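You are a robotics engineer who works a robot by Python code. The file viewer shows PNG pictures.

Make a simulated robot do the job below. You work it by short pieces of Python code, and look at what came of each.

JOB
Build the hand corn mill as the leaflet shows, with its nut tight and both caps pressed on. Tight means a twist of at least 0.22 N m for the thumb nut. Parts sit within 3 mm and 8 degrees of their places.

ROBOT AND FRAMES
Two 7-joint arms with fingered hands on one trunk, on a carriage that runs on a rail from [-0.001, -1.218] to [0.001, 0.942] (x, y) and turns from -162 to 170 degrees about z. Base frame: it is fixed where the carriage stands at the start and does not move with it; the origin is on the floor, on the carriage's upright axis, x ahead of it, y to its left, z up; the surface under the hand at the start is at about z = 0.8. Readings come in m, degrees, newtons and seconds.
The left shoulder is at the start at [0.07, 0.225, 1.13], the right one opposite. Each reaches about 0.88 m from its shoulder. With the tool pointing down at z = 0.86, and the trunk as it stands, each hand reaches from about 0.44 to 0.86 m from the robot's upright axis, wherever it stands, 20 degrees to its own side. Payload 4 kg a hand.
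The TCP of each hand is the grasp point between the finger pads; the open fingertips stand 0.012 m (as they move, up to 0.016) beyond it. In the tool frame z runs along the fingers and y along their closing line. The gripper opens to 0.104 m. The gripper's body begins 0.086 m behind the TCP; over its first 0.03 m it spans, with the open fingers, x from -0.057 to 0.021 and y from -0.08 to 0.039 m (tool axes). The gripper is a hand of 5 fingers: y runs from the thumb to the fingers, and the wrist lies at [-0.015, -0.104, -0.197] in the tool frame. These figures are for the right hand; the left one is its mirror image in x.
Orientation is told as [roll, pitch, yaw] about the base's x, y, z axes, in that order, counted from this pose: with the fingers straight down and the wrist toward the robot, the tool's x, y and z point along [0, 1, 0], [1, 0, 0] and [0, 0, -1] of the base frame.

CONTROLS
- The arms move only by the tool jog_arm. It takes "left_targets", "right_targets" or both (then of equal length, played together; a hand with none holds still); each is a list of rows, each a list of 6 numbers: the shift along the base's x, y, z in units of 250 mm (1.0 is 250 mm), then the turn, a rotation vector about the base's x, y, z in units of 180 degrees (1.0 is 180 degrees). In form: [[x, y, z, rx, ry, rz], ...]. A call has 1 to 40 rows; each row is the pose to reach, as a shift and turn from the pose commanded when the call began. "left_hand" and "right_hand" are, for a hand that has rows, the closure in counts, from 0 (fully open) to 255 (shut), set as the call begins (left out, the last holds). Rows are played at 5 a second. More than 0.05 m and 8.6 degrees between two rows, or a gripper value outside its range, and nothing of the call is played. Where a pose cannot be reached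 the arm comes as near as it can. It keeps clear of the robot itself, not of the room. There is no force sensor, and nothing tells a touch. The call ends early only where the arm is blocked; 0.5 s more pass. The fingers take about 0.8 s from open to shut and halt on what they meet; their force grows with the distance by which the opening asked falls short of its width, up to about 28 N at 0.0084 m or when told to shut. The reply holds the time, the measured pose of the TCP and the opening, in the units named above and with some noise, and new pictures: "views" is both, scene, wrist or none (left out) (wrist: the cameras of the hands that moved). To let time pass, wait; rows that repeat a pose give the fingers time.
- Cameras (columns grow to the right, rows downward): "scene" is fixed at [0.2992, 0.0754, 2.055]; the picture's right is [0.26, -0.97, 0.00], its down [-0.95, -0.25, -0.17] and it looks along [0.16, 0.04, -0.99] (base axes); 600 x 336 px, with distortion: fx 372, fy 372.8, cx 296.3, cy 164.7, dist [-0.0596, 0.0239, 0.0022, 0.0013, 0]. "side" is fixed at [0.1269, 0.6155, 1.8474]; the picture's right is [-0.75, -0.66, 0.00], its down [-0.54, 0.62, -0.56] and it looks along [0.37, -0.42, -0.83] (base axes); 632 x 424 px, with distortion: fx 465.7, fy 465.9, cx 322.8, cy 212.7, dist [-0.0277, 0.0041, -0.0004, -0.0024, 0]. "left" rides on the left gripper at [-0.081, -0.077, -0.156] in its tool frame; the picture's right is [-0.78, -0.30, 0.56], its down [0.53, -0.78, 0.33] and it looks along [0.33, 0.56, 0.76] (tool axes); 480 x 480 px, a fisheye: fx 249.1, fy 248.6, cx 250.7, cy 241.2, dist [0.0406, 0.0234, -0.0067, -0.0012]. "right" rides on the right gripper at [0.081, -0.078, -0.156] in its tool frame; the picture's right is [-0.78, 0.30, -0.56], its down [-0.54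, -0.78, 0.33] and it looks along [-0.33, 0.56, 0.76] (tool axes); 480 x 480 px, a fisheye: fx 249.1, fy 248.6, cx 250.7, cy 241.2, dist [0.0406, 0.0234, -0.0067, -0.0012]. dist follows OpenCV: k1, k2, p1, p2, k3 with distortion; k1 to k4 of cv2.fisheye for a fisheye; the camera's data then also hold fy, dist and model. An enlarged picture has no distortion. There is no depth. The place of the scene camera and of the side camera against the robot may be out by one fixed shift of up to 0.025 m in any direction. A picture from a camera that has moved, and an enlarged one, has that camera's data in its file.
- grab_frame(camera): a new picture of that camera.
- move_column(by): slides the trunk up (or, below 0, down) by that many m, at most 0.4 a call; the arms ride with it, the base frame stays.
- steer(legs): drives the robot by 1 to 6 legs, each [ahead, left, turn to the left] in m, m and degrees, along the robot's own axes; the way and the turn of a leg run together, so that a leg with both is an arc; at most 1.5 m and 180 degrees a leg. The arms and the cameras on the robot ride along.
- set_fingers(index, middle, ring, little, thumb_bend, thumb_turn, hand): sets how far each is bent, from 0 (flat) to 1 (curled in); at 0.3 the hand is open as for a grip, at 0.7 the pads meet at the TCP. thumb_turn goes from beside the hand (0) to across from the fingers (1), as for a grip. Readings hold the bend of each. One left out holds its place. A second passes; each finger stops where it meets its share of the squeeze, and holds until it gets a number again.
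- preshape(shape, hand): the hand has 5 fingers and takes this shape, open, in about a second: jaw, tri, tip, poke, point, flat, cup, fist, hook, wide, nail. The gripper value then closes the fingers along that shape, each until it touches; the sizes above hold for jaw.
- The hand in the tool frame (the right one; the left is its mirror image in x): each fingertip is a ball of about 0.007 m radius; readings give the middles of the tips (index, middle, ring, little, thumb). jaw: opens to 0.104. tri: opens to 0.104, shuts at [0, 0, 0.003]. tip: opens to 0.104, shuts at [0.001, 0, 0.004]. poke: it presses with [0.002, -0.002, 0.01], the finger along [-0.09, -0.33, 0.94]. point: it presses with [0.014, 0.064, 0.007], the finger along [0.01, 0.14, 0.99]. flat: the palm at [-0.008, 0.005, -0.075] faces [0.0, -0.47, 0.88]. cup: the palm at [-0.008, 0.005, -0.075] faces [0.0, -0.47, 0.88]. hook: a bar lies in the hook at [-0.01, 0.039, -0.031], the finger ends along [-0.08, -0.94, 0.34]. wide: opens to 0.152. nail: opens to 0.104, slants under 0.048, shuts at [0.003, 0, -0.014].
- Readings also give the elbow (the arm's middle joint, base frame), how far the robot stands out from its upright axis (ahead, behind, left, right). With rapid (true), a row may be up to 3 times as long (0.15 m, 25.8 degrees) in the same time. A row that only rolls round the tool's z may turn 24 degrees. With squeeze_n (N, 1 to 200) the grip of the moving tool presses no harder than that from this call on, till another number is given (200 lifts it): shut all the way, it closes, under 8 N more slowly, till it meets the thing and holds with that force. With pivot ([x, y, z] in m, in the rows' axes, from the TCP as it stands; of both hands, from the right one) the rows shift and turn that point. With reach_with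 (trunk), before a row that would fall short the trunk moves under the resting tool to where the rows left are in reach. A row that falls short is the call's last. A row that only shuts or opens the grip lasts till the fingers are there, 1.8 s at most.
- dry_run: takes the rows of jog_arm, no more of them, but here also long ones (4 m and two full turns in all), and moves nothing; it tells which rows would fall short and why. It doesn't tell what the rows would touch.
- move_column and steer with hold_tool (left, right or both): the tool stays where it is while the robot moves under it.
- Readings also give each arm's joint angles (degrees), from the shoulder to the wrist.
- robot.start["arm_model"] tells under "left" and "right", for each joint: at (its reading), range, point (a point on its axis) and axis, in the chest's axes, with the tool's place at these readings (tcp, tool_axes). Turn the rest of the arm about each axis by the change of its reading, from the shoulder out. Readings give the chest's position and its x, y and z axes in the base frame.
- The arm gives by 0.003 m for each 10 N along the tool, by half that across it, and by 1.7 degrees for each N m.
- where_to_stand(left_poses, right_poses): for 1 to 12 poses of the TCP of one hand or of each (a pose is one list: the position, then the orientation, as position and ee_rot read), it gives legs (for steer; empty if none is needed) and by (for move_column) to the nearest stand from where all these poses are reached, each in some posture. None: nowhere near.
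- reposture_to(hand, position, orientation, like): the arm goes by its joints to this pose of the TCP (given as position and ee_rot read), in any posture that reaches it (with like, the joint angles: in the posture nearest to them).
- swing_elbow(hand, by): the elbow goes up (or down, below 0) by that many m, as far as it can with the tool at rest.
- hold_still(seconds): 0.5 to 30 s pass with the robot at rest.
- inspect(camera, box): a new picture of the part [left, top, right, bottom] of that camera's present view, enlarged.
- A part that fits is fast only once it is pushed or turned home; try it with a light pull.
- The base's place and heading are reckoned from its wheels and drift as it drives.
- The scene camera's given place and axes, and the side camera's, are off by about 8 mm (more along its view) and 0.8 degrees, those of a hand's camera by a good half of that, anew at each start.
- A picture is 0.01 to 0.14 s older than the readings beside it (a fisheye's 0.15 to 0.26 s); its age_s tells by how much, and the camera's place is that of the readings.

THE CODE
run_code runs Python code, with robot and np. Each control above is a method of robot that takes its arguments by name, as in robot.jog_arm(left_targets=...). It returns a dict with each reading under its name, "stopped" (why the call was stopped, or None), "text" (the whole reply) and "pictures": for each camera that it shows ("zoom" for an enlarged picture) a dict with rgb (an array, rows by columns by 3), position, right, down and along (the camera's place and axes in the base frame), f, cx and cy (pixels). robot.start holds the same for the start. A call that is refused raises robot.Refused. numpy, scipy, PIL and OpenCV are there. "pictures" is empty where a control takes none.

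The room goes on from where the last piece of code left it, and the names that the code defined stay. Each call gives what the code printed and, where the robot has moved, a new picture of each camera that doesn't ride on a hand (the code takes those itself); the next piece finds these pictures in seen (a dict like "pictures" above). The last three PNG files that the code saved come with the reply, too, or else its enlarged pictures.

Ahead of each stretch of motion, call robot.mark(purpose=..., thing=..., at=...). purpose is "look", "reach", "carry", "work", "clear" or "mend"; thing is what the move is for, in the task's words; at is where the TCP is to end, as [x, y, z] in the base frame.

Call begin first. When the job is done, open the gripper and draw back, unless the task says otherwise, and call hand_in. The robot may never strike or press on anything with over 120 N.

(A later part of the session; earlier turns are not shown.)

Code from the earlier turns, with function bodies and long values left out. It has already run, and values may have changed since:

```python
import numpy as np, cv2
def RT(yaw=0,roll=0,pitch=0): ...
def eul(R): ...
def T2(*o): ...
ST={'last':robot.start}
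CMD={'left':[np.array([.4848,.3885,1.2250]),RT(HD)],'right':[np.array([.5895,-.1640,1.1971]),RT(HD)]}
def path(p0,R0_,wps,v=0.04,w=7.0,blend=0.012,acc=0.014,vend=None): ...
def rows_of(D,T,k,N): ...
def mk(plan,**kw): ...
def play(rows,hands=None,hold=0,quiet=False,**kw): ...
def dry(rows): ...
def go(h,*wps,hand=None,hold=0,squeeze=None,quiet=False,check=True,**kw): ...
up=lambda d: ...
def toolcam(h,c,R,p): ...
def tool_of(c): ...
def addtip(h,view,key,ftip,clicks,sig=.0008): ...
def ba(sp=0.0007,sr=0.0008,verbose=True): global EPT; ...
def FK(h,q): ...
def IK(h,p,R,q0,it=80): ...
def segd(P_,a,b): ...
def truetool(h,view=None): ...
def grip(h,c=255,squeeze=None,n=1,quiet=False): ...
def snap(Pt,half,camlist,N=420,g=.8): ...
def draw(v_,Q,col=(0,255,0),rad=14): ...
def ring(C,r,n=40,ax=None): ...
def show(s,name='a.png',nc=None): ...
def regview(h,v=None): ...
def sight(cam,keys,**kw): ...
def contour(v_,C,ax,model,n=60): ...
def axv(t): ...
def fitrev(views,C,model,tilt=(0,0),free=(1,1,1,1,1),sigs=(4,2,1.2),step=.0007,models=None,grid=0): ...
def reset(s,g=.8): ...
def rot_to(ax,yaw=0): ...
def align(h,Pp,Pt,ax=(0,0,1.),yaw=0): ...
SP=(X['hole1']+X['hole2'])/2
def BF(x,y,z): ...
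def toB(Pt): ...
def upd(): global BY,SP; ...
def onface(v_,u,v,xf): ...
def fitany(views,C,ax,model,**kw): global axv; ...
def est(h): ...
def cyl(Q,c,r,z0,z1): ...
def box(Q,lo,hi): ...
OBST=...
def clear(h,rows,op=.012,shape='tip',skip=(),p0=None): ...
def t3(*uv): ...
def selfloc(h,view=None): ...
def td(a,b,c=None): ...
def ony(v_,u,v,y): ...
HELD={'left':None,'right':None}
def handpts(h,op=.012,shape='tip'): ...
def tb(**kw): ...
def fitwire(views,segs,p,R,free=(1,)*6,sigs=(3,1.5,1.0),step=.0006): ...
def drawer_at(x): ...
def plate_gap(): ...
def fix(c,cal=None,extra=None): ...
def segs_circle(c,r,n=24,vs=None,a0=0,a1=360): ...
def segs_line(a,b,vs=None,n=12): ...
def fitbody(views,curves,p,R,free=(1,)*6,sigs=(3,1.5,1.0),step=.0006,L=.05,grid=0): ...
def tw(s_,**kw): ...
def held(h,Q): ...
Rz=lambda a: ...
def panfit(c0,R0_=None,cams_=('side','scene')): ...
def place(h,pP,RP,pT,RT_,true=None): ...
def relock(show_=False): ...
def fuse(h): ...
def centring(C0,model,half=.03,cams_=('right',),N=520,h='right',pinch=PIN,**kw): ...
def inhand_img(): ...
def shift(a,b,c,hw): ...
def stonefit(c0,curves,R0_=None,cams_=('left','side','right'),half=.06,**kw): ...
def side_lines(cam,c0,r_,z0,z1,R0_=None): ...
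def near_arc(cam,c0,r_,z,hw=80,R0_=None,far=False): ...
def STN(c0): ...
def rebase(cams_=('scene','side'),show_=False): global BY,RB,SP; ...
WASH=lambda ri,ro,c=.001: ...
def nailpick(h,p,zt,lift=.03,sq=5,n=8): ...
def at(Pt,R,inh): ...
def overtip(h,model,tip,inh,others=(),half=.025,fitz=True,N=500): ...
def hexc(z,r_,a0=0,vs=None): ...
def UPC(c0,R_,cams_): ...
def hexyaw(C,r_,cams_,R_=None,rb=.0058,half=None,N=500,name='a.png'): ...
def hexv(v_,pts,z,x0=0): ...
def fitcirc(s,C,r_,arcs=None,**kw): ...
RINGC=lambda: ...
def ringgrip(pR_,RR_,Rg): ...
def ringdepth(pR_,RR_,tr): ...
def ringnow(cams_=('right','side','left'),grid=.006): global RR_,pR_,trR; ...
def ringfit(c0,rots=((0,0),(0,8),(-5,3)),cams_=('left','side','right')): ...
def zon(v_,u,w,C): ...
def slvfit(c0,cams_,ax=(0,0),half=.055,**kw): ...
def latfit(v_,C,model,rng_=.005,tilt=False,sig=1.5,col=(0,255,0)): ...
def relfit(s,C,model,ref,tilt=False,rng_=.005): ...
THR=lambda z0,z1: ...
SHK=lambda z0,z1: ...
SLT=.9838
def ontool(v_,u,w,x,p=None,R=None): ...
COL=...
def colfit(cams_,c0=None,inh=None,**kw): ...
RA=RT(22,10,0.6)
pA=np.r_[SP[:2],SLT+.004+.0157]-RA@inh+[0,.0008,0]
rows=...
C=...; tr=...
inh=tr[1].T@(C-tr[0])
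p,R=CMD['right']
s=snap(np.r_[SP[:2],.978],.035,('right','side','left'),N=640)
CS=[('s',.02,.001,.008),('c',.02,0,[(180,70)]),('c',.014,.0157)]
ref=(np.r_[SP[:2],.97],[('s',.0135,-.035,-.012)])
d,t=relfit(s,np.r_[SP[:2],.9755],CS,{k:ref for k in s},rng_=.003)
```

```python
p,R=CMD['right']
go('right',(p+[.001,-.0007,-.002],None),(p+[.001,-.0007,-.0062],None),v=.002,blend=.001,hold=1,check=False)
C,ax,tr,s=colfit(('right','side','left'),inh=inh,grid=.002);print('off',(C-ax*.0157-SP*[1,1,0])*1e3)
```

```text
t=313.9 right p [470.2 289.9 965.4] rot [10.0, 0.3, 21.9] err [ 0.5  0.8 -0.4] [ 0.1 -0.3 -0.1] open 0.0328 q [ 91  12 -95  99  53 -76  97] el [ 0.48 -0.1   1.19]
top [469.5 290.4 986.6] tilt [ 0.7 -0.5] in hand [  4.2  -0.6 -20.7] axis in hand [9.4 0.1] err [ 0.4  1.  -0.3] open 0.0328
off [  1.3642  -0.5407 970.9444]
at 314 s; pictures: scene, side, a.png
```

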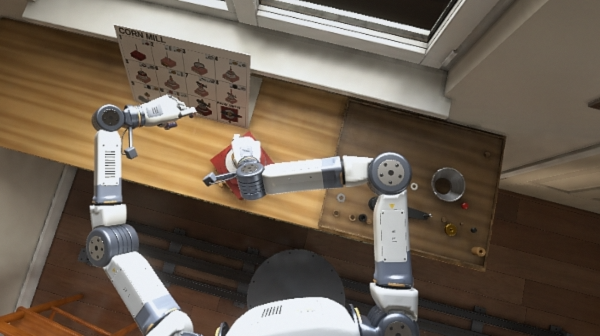

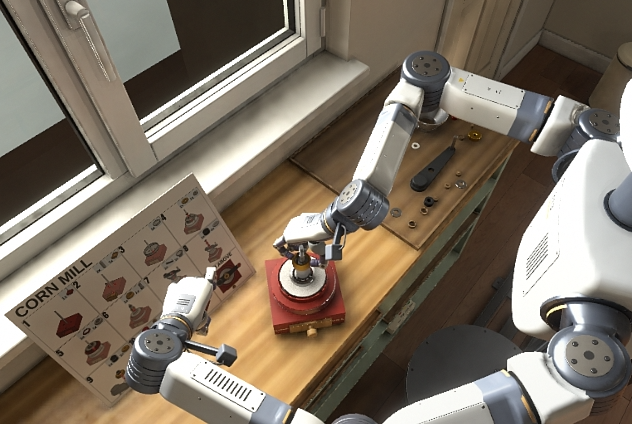

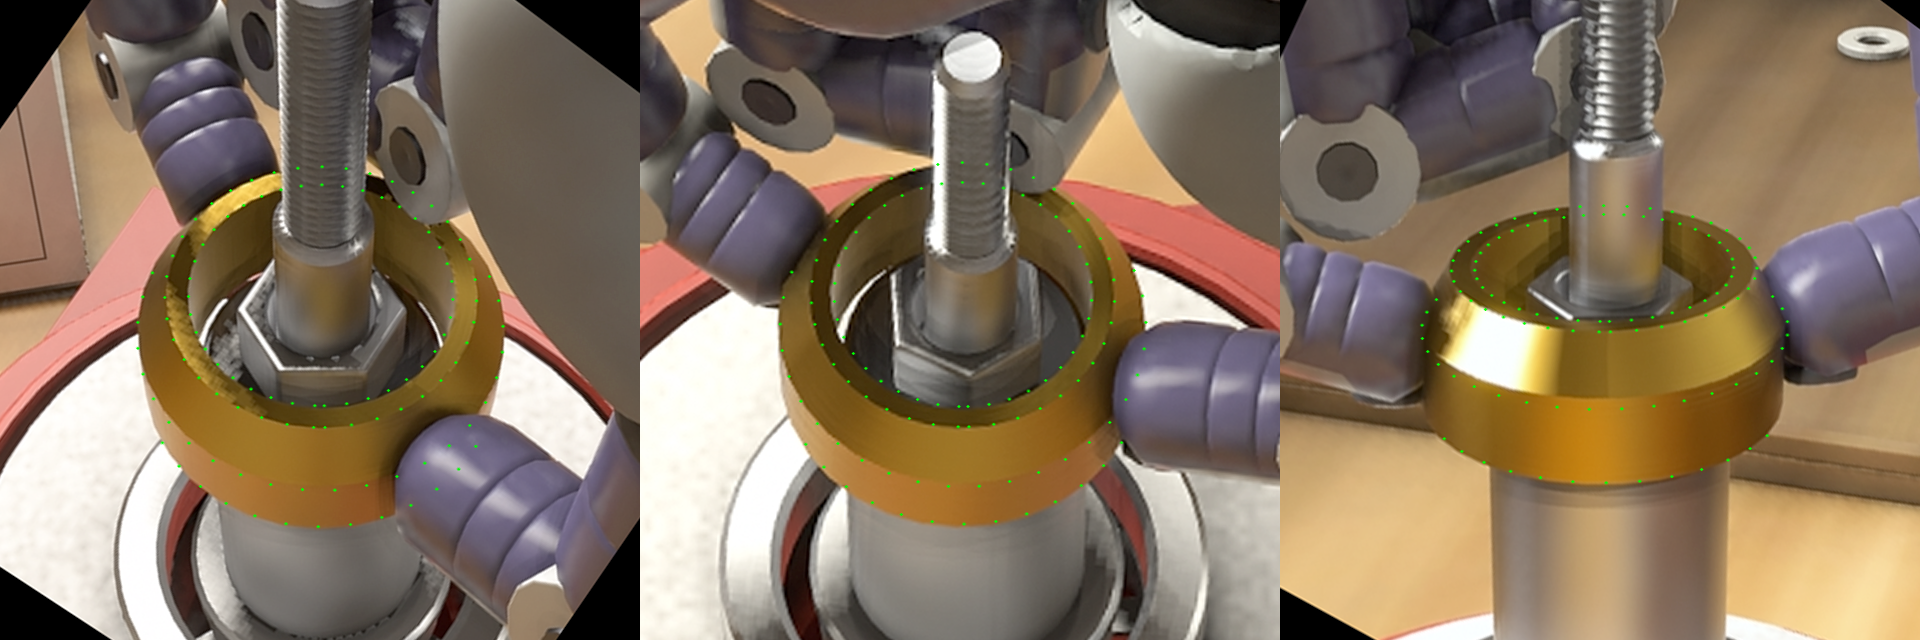

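```python
robot.mark(purpose='clear', thing='brass collar', at=[0.49,0.245,0.97])
grip('right',140,n=2);HELD['right']=None
s=snap(np.r_[SP[:2],.945],.05,('right','side','left'),N=640)
for v_ in s.values(): draw(v_,contour(v_,np.r_[SP[:2],SLT-.0605+.0157],up(1.),COL,40)[0])
show(s)
HC=np.array([.567,-.365,.835]);sH=snap(HC,.075,('scene','side','left'),N=640);show(sH,'b.png')
```

```text
t=315.4 right p [470.2 290.  965.4] rot [10.0, 0.4, 22.0] err [ 0.5  0.9 -0.4] [ 0.1 -0.2  0. ] open 0.0475 q [ 91  12 -95  99  53 -76  97] el [ 0.48 -0.1   1.19]
  tips [0.0012, 0.0303, -0.0133] [0.0014, -0.0326, -0.0146] [0.61, 0.93, 0.95, 0.97, 0.39, 1.0]
at 315 s; pictures: scene, side, a.png, b.png
```

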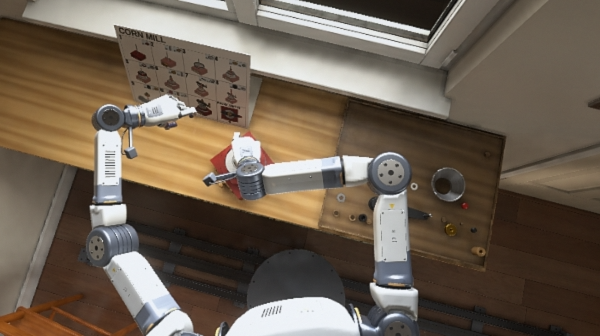

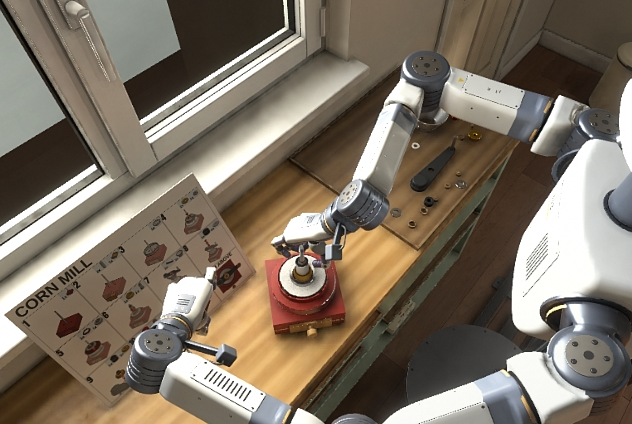

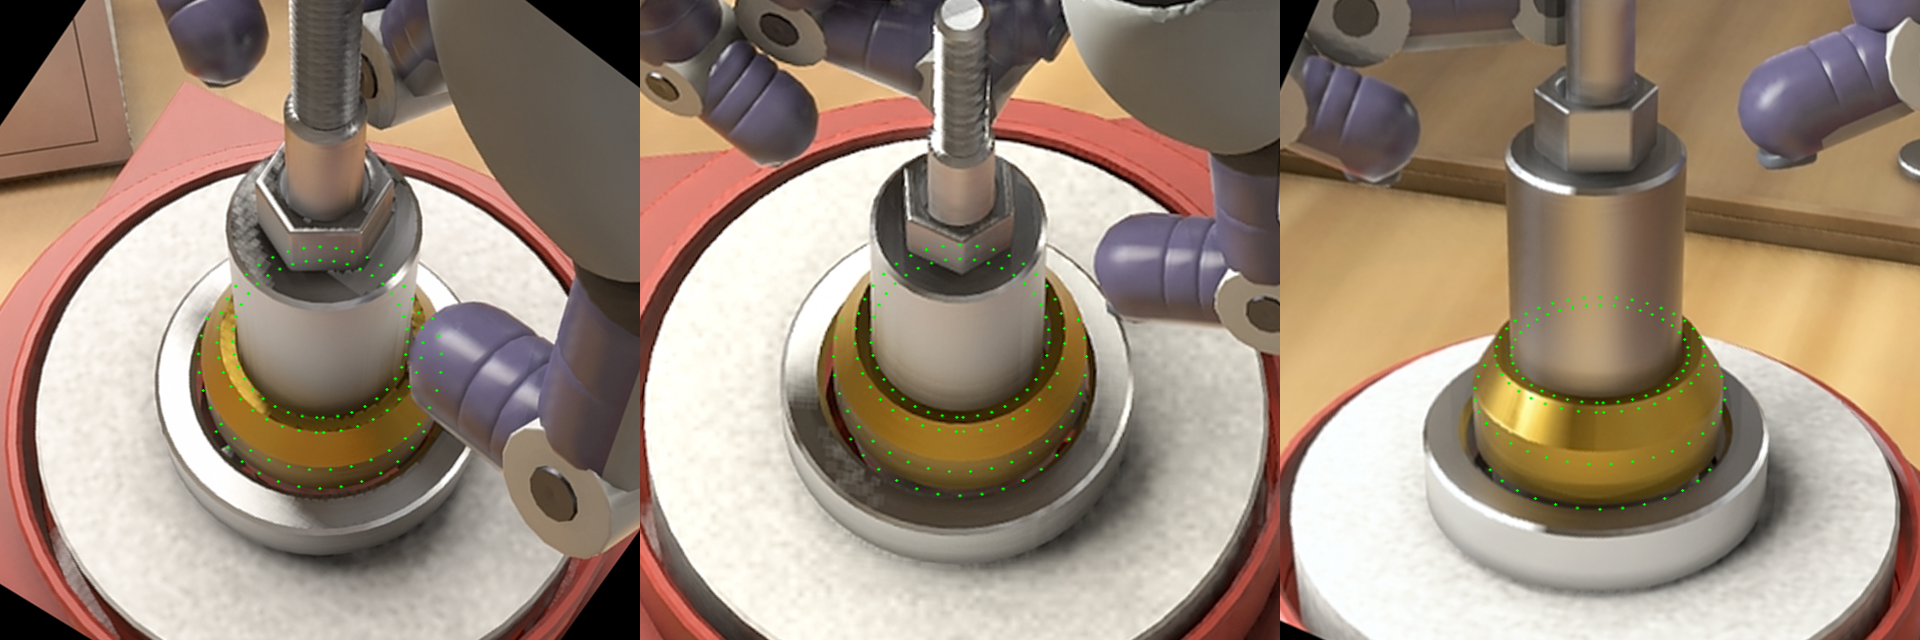

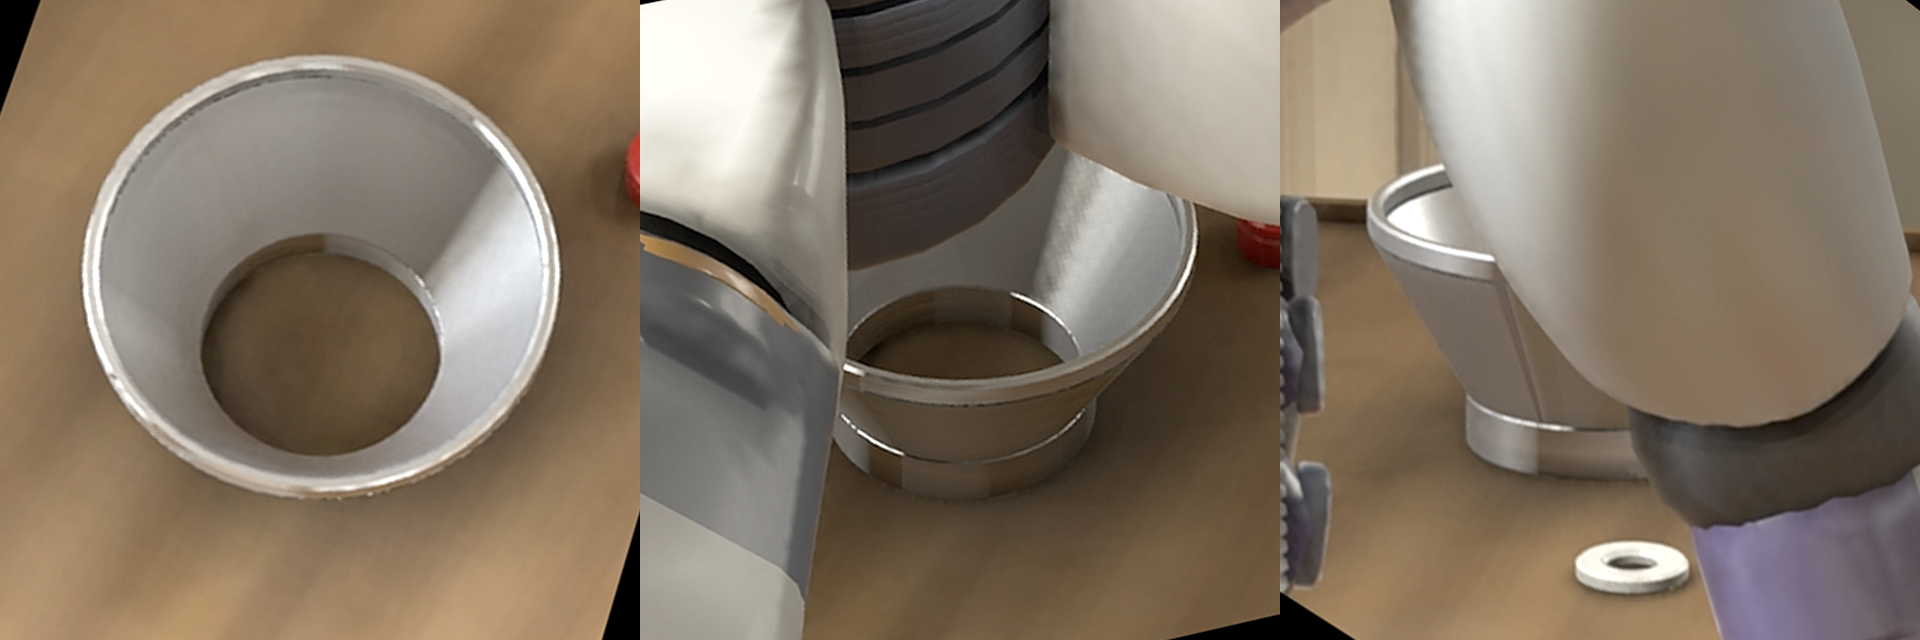

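```python
OBST['collar']=lambda Q:cyl(Q,SP,.02,.86,.941)
hp=fitcirc({'scene':sH['scene']},np.array([.567,-.365,.862]),.0555)
HT=np.array([.567,-.365,.862]);Rg=RT(-10,0,-12)
def hopgrip(HT,Rg):
    u=Rg[:,1]*[1,1,0];u/=np.linalg.norm(u);return HT-u*.0455+up(-.013)-Rg@np.array([0,-.001,.0035])
pg=hopgrip(HT,Rg);print(pg,np.round(IK('right',pg,Rg,np.array([75,90,-105,110,50,-40,70.]))[0]))
p,R=CMD['right'];xs=-R[:,0]*[1,1,0];xs/=np.linalg.norm(xs)
wps=[(p+xs*.045+up(.008),None),((.52,.08,.98),RT(16,7,-3)),((.52,-.25,.95),RT(-6,2,-10)),(pg+up(.065),Rg)]
rows=mk({'right':wps},vend=.008);assert dry(rows)
m=clear('right',rows,.048,'nail')
robot.mark(purpose='reach', thing='hopper', at=pg.tolist())
play(rows)
r=robot.preshape(shape='tri',hand='right');ST['last']=r
go('right',(pg+up(.032),Rg),hand=181,v=.008,hold=2,check=False)
e,R=fuse('right');s=snap(HC,.075,('right','side','scene'),N=640)
a=fitcirc(s,HT+up(-.002),.0555);b=fitcirc({k:s[k] for k in('right','scene')},HT+up(-.043),.0285);show(s)
```

```text
[ 567.  -365.6  863.6   54.7]
[ 0.5224 -0.3571  0.8526] [ 47. 105. -97. 126.  -6. -44. 116.]
clear mm: {'spindle': (3, 0.0, [-9, 5, -31]), 'sleeve': (4, 0.0, [-9, 5, -31]), 'collar': (23, 0.0, [0, -29, -5])} rows 20
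t=319.9 right p [ 521.9 -355.8  916.6] rot [0.0, -12.2, -10.1] err [-0.5  1.3 -1. ] [-0.  -0.2 -0.1] open 0.0475 q [  82  118 -106  134   24  -47   78] el [ 0.14 -0.52  1.2 ]
t=322.8 right p [ 521.6 -356.4  883.9] rot [0.0, -12.2, -10.1] err [-0.8  0.7 -0.7] [-0.  -0.2 -0.1] open 0.0296 q [  83  116 -113  131   16  -46   85] el [ 0.15 -0.52  1.19]
[ 568.5 -365.8  859.9   53.9]
[ 567.1 -365.3  818.3   28.3]
at 323 s; pictures: scene, side, a.png
```

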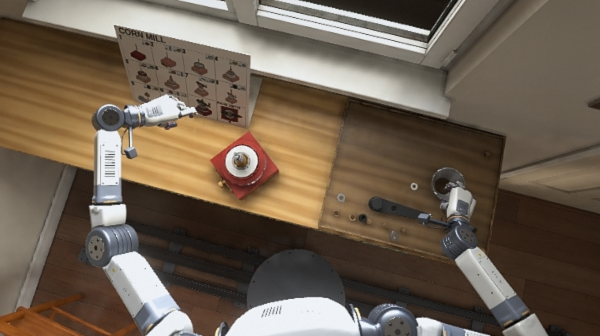

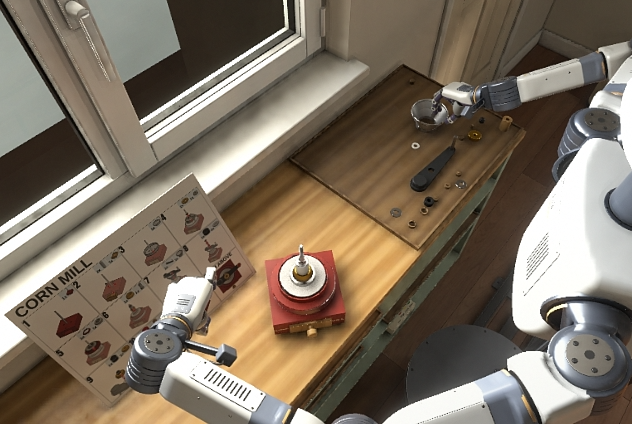

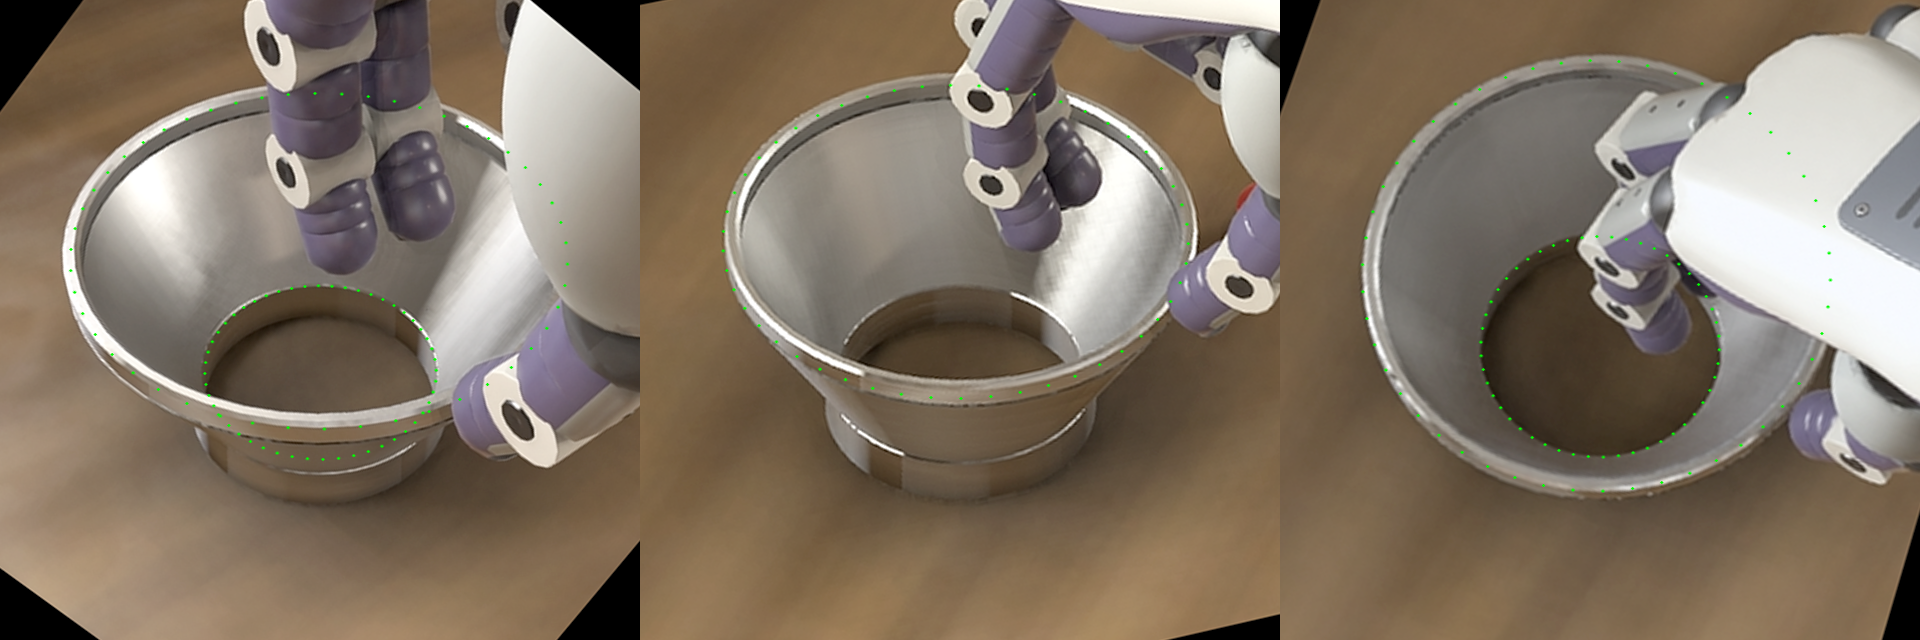

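```python
HT=np.array([.5671,-.3655,.8625]);u=R[:,1]*[1,1,0];u/=np.linalg.norm(u)
dl=HT-u*.0468+up(-.0135)-(e+R@np.array([0,-.001,.0035]));print(dl*1e3)
go('right',(CMD['right'][0]+dl,None),v=.01,check=False)
r=grip('right',255,12,n=3);print(r['right_fingertips'])
HOPC=lambda c0,R_,cams_:[segs_circle((0,0,-.0008),.055,60),segs_circle((0,0,0),.0517,60)]+[near_arc(c,c0,.0285,-.044,70,R_,far=True) for c in cams_ if c!='left']+[near_arc(c,c0,.0315,z,60,R_) for c in cams_ if c!='scene' for z in(-.0555,-.044)]
def hopfit(c0,R_,cams_,grid=.004):
    p_,RR,tr=stonefit(c0,HOPC(c0,R_,cams_),R_,cams_=cams_,half=.085,free=(1,1,1,1,1,0),grid=grid)
    print('top',np.round(p_*1e3,1),'tilt',np.round(np.degrees(RR[:2,2]),1),'in hand',np.round(tr[1].T@(p_-tr[0])*1e3,1),np.round(np.degrees((tr[1].T@RR[:,2])[:2]),1));return p_,RR,tr
OBST.pop('p_hopper')
robot.mark(purpose='carry', thing='hopper', at=[0.424,0.277,0.956])
go('right',(CMD['right'][0]+up(.025),None),v=.01,hold=2,check=False)
pH,RH,trH=hopfit(HT+up(.023),np.eye(3),('right','side','scene'));print(ST['last']['right_fingertips'])
```

```text
[ -0.7677  -0.8523 -31.2792]
t=324.1 right p [ 522.6 -358.7  853.4] rot [0.0, -12.2, -10.1] err [ 0.9 -0.7  0. ] [-0.  -0.2 -0.1] open 0.0314 q [  84  113 -120  128    8  -44   91] el [ 0.16 -0.52  1.18]
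t=326.7 right p [ 522.3 -359.3  852.8] rot [0.0, -12.4, -10.0] err [ 0.6 -1.3 -0.6] [-0.1 -0.4  0. ] open 0.0 q [  85  113 -121  128    8  -44   91] el [ 0.16 -0.52  1.18]
  tips [0.0087, 0.0028, 0.0045] [-0.0002, -0.0101, 0.003] [0.7, 0.71, 1.0, 1.0, 0.68, 1.0]
[[0.0087, 0.0028, 0.0045], [-0.009, 0.0047, 0.0026], [-0.0245, -0.0068, -0.0629], [-0.0362, -0.0068, -0.068], [-0.0002, -0.0101, 0.003]]
t=327.8 right p [ 522.7 -358.6  877.9] rot [0.0, -12.1, -10.0] err [ 1.  -0.6 -0.5] [-0.  -0.1  0. ] open 0.0 q [  82  115 -114  131   14  -45   86] el [ 0.15 -0.52  1.19]
pos [ 100.25 -653.78   11.19] rot [ 2.2  17.82 38.61] err [ 0.2 -0.4  0.1]
top [ 568.2 -362.7  872.4] tilt [17.5 -2.1] in hand [ 3.8 44.1 15.8] [ 1.  28.8]
[[0.0087, 0.0028, 0.0045], [-0.0088, 0.0048, 0.0038], [-0.0254, -0.0051, -0.0645], [-0.0362, -0.0064, -0.0704], [0.0004, -0.0097, 0.0027]]
at 328 s; pictures: scene, side, a.png
```

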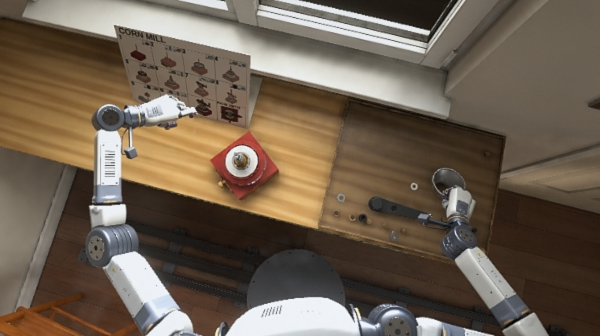

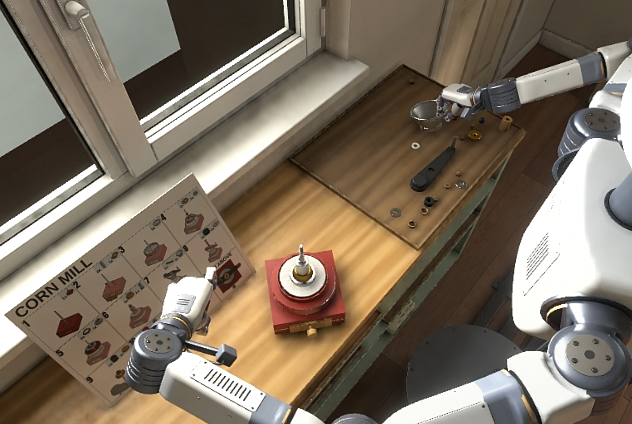

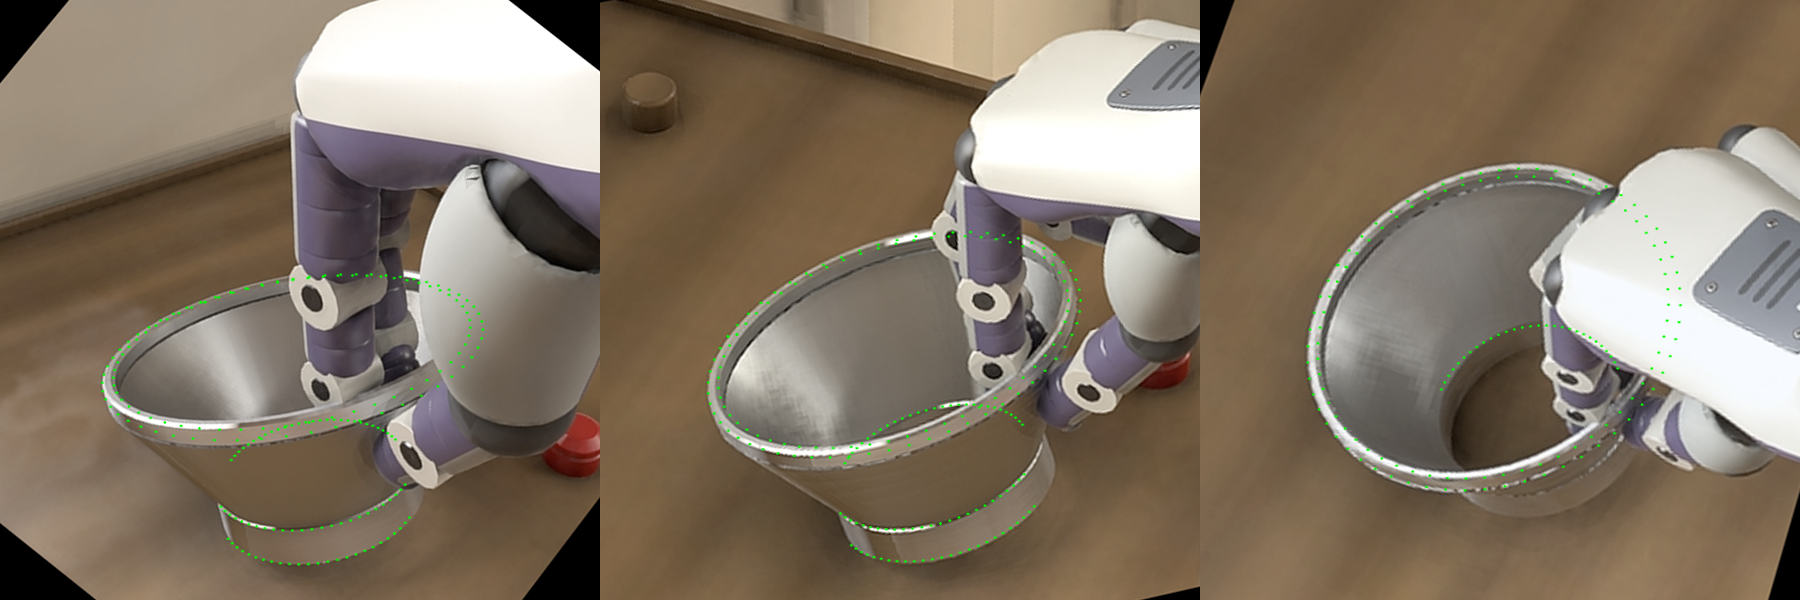

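```python
def hopnow(cams_,grid=.005):
    global pH,RH,trH
    e,R=est('right')[:2];pH,RH,trH=hopfit(e+R@(trH[1].T@(pH-trH[0])),R@trH[1].T@RH,cams_,grid);print(ST['last']['right_fingertips'][0],ST['last']['right_fingertips'][1],ST['last']['right_fingertips'][4])
for yw in(10,30,45,60):
    for pt in(-32,-45):
        Rm_=RT(yw,0,pt);u=Rm_[:,1]*[1,1,0];u/=np.linalg.norm(u)
        print(yw,pt,[np.round(IK('right',np.r_[SP[:2],z]-u*.047,Rm_,np.array([96,10,-108,107,47,-88,110.]))[0]).astype(int).tolist() for z in(1.1,.955)])
rows=mk({'right':[(CMD['right'][0]+[.005,.04,.035],RT(0,0,-30))]},v=.02,w=5);print(dry(rows))
print(np.round(IK('right',CMD['right'][0]+[.005,.04,.035],RT(0,0,-30),np.array(ST['last']['right_joint angles'],float))[0]))
```

```text
10 -32 [[121, -11, -111, 107, 58, -99, 130], [90, -11, -115, 102, 31, -110, 128]]
10 -45 [[120, -17, -116, 108, 50, -108, 136], [42, -4, -84, 99, -44, -108, 78]]
30 -32 [[110, 6, -105, 121, 35, -93, 114], [64, 11, -94, 115, -6, -98, 90]]
30 -45 [[103, 5, -108, 124, 16, -104, 114], [38, 11, -80, 114, -39, -86, 73]]
45 -32 [[95, 21, -94, 127, 23, -82, 92], [63, 22, -92, 121, -6, -77, 82]]
45 -45 [[81, 22, -92, 130, -1, -85, 88], [51, 23, -89, 120, -29, -73, 83]]
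60 -32 [[90, 32, -90, 127, 25, -60, 76], [66, 31, -92, 121, 0, -54, 77]]
60 -45 [[81, 34, -90, 130, 1, -58, 84], [56, 34, -91, 120, -26, -49, 87]]
True
[  51.  108. -104.  133.  -36.  -52.  129.]
at 328 s; pictures: scene, side
```

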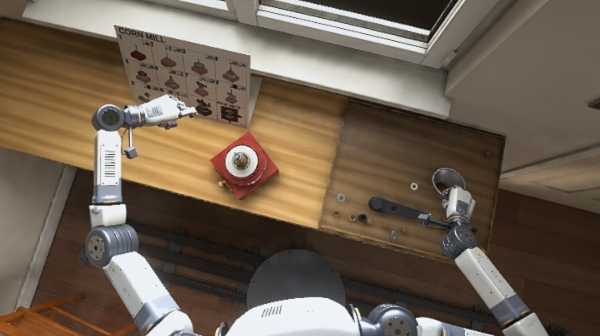

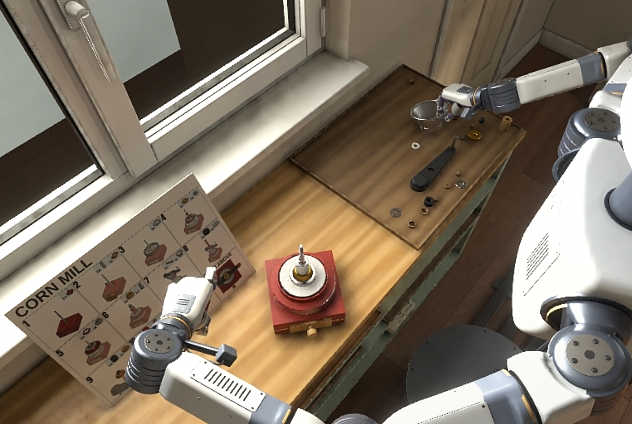

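```python
p,R=CMD['right']
go('right',(p+[.015,.03,.03],RT(-7,0,-15)),((.60,-.15,.915),RT(15,0,-29)),v=.04,hold=2)
hopnow(('right','side','scene'))
```

```text
t=330.1 right p [ 598.6 -152.5  912.8] rot [0.1, -28.9, 14.9] err [-1.4 -2.5 -2.2] [ 0.1  0.1 -0.1] open 0.0 q [  84   87 -117  131  -10  -51  102] el [ 0.31 -0.48  1.17]
pos [ 178.44 -427.78   50.6 ] rot [-0.18 13.26 63.08] err [-0.9 -2.5 -2. ]
top [ 646.4 -136.7  911.8] tilt [11.9  5.7] in hand [ 3.1 43.  25.1] [ 2.5 38.3]
[0.0087, 0.0028, 0.0045] [-0.0088, 0.0048, 0.0038] [0.0004, -0.0097, 0.0027]
at 330 s; pictures: scene, side, a.png
```

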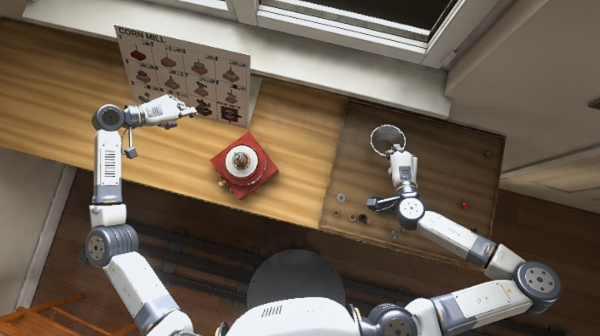

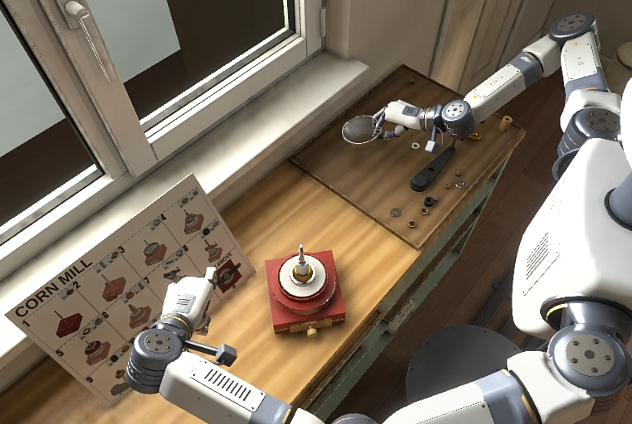

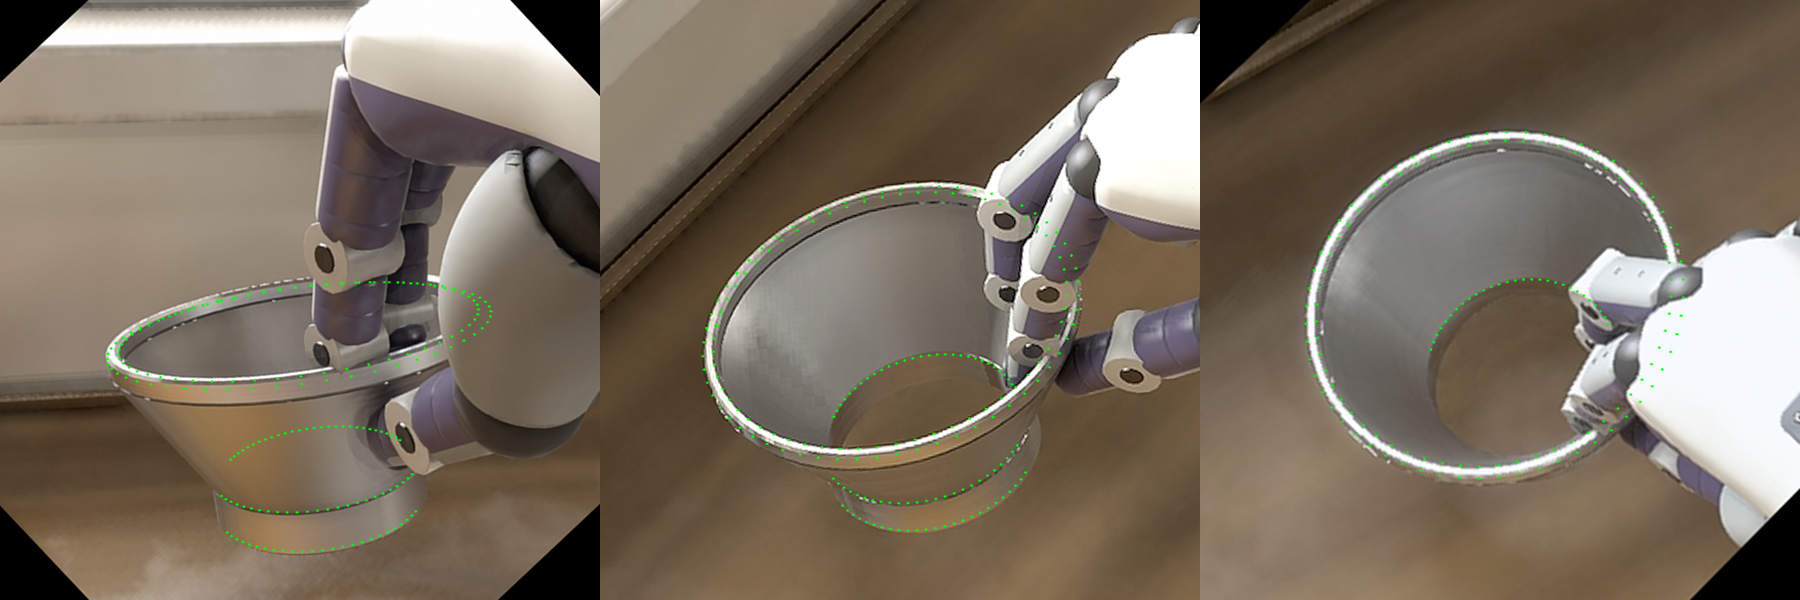

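```python
t=np.linspace(0,2*np.pi,30);held('right',np.vstack([pH+np.c_[r_*np.cos(t),r_*np.sin(t),0*t+dz]@RH.T for r_,dz in((.0555,0),(.0285,-.044),(.0285,-.0555),(.0315,-.0555))]))
D=rot_to(RH[:,2],28);RA=D@trH[1];inh=trH[1].T@(pH-trH[0]);print(eul(RA))
pA=np.r_[SP[:2],.9225+.0555+.026]-RA@inh
rows=mk({'right':[((.545,.03,1.04),RT(32,1,-37)),((.47,.19,1.115),RA),(np.r_[pA[:2],1.105],RA),(pA,RA)]},vend=.005,blend=.010);assert dry(rows)
if clear('right',rows,.003,'tri')>.003:
    play(rows,hold=2);hopnow(('left','side','right'));print('bottom',np.round((pH-RH[:,2]*.0555-SP*[1,1,0])*1e3,1))
```

```text
[  3.3885 -41.8882  40.8872]
clear mm: {'spindle': (14, 13.5, [25, 9, 74]), 'stone': (23, 19.0, [-9, 24, 86]), 'ring': (36, 19.0, [-22, 22, 83]), 'sleeve': (12, 18.5, [23, 21, 69]), 'collar': (7, 19.0, [23, 14, 78])} rows 19
t=334.7 right p [433.8 255.8 992. ] rot [3.3, -41.7, 41.1] err [-0.4  0.  -1.8] [-0.2  0.1  0.2] open 0.0 q [  88   18 -112  126   -5  -86  109] el [ 0.49 -0.13  1.17]
pos [ -0.5   -0.76 138.9 ] rot [ 1.18 -0.89 91.16] err [-1.3  0.2 -1.5]
top [ 467.5  290.3 1000.1] tilt [ 0.4 -1.4] in hand [ 1.7 41.3 26.8] [ 1.1 37.8]
[0.0087, 0.0028, 0.0045] [-0.0088, 0.0048, 0.0038] [0.0004, -0.0097, 0.0027]
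bottom [ -0.9   0.6 944.6]
at 335 s; pictures: scene, side, a.png
```

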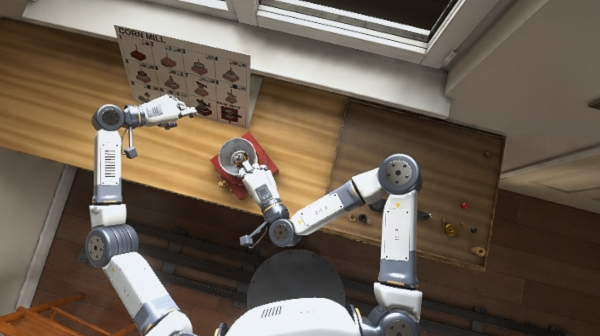

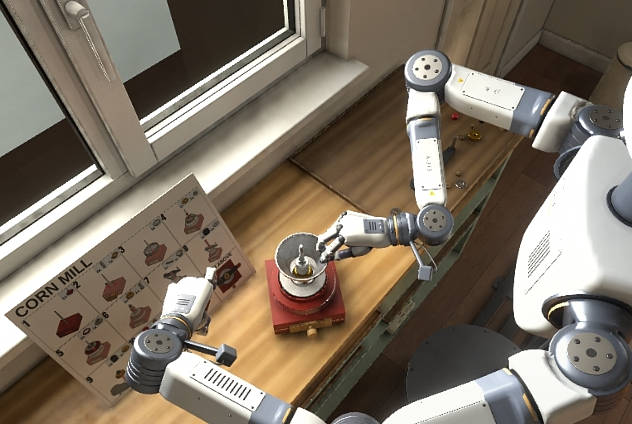

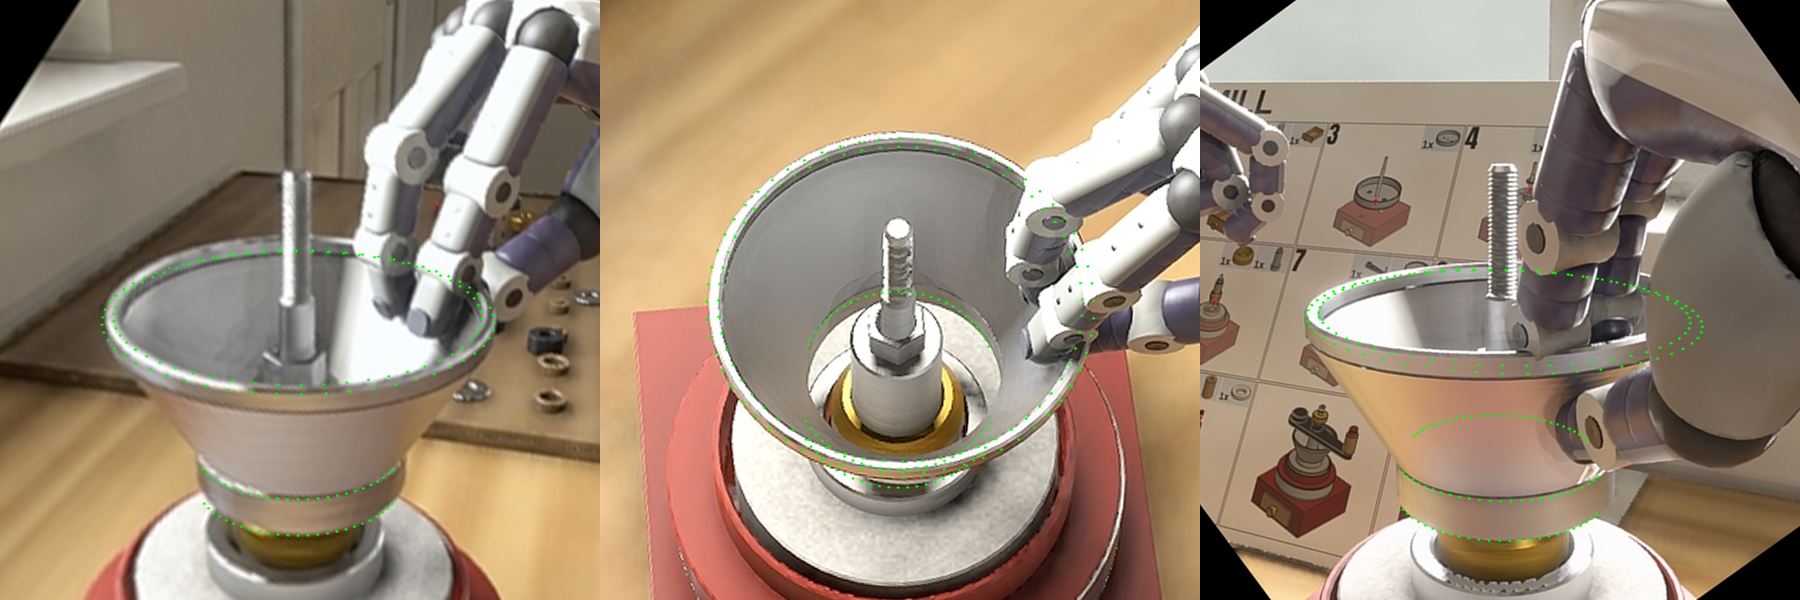

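```python
p,R=CMD['right']
go('right',(p+[.0011,.0021,-.006],None),(p+[.0011,.0021,-.0195],None),v=.007,blend=.002,hold=3,check=False)
s=snap(np.r_[SP[:2],.925],.05,('right','side','left'),N=640)
HB=[('s',.0315,.002,.010),('c',.0315,0,[(180,75)])];ref=(np.r_[SP[:2],.9115],[('s',.0277,.001,.009),('c',.0277,0,[(180,75)])])
d,t=relfit({k:s[k] for k in('right','left')},np.r_[SP[:2],.9255],HB,{k:ref for k in s},rng_=.004);show(s)
```

```text
t=335.9 right p [435.5 258.4 974. ] rot [3.3, -41.8, 41.0] err [ 0.2  0.5 -0.3] [-0.1  0.   0.1] open 0.0 q [  85   17 -114  124   -8  -86  110] el [ 0.48 -0.13  1.15]
right [ 0.39 -0.92] part -0.9 ref 0.9 tilt 0.0
left [-0.96 -0.28] part -1.2 ref 2.4 tilt 0.0
offset [2.8 3.1] tilt [0. 0.] res [-0.  0.]
at 336 s; pictures: scene, side, a.png
```

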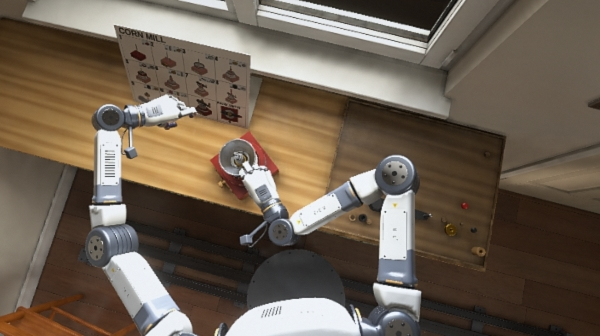

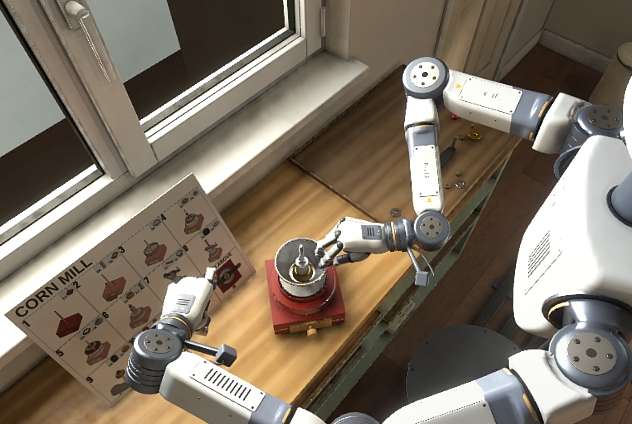

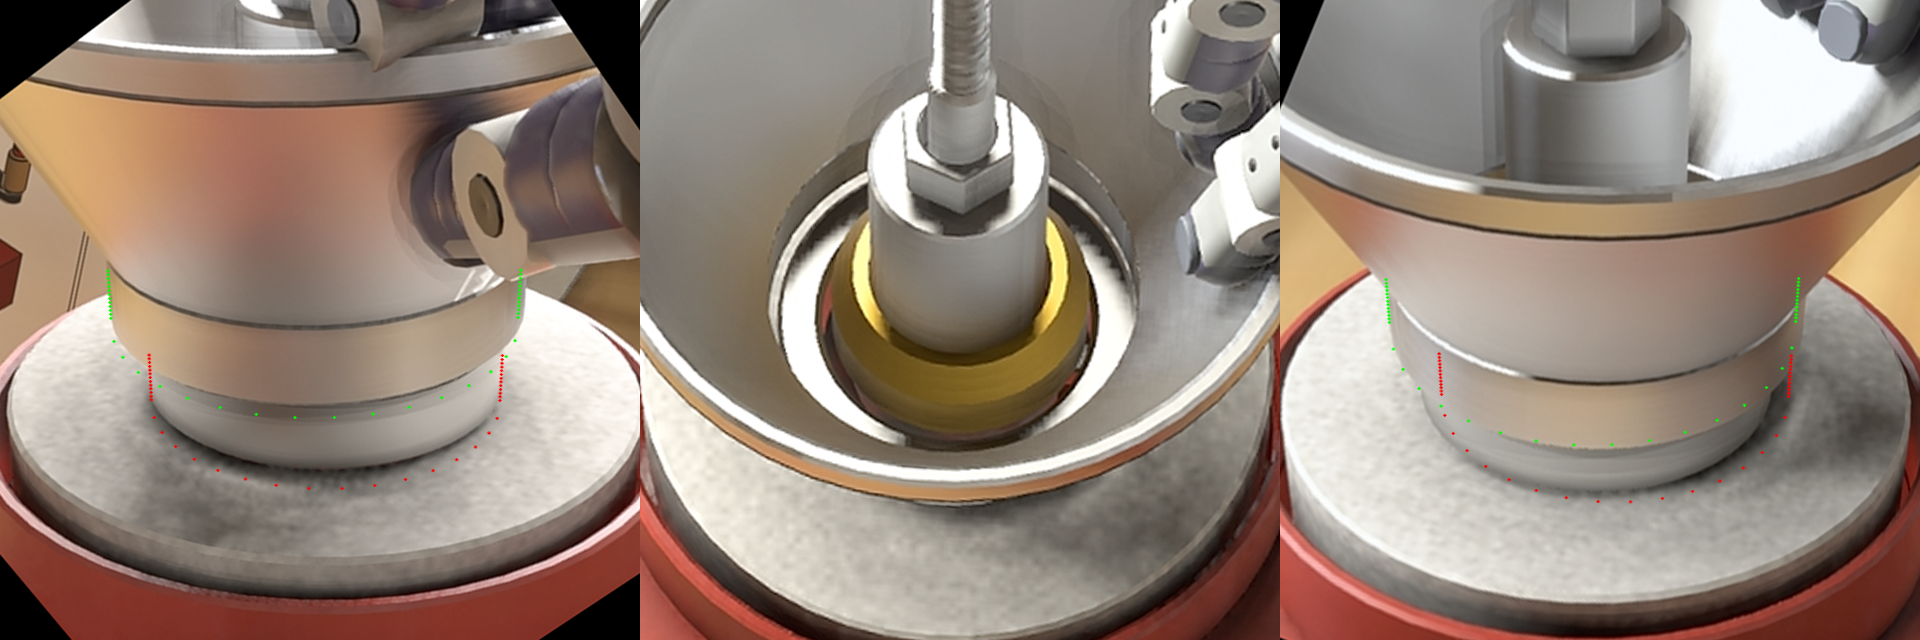

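```python
p,R=CMD['right']
go('right',(p+[.0004,-.0016,-.002],None),(p+[.0004,-.0016,-.013],None),v=.004,blend=.001,hold=2,check=False)
s=snap(np.r_[SP[:2],.925],.05,('right','side','left'),N=640);show(s,'b.png')
hopnow(('left','side','right'),.003);print('bottom',np.round((pH-RH[:,2]*.0555-SP*[1,1,0])*1e3,1))
```

```text
t=337.2 right p [435.  255.5 961.3] rot [3.3, -41.8, 41.0] err [-0.7 -0.8 -0. ] [-0.1  0.   0.1] open 0.0 q [  84   17 -115  123  -10  -85  111] el [ 0.49 -0.14  1.15]
pos [  0.39  -0.71 110.32] rot [ 0.27  0.92 91.08] err [-0.5 -0.2 -0.3]
top [468.3 290.3 971.5] tilt [0.8 0.6] in hand [ 2.8 42.4 24.1] [ 2.3 39. ]
[0.0087, 0.0028, 0.0045] [-0.0088, 0.0048, 0.0038] [0.0004, -0.0097, 0.0027]
bottom [ -0.4  -1.3 916. ]
at 337 s; pictures: scene, side, b.png, a.png
```

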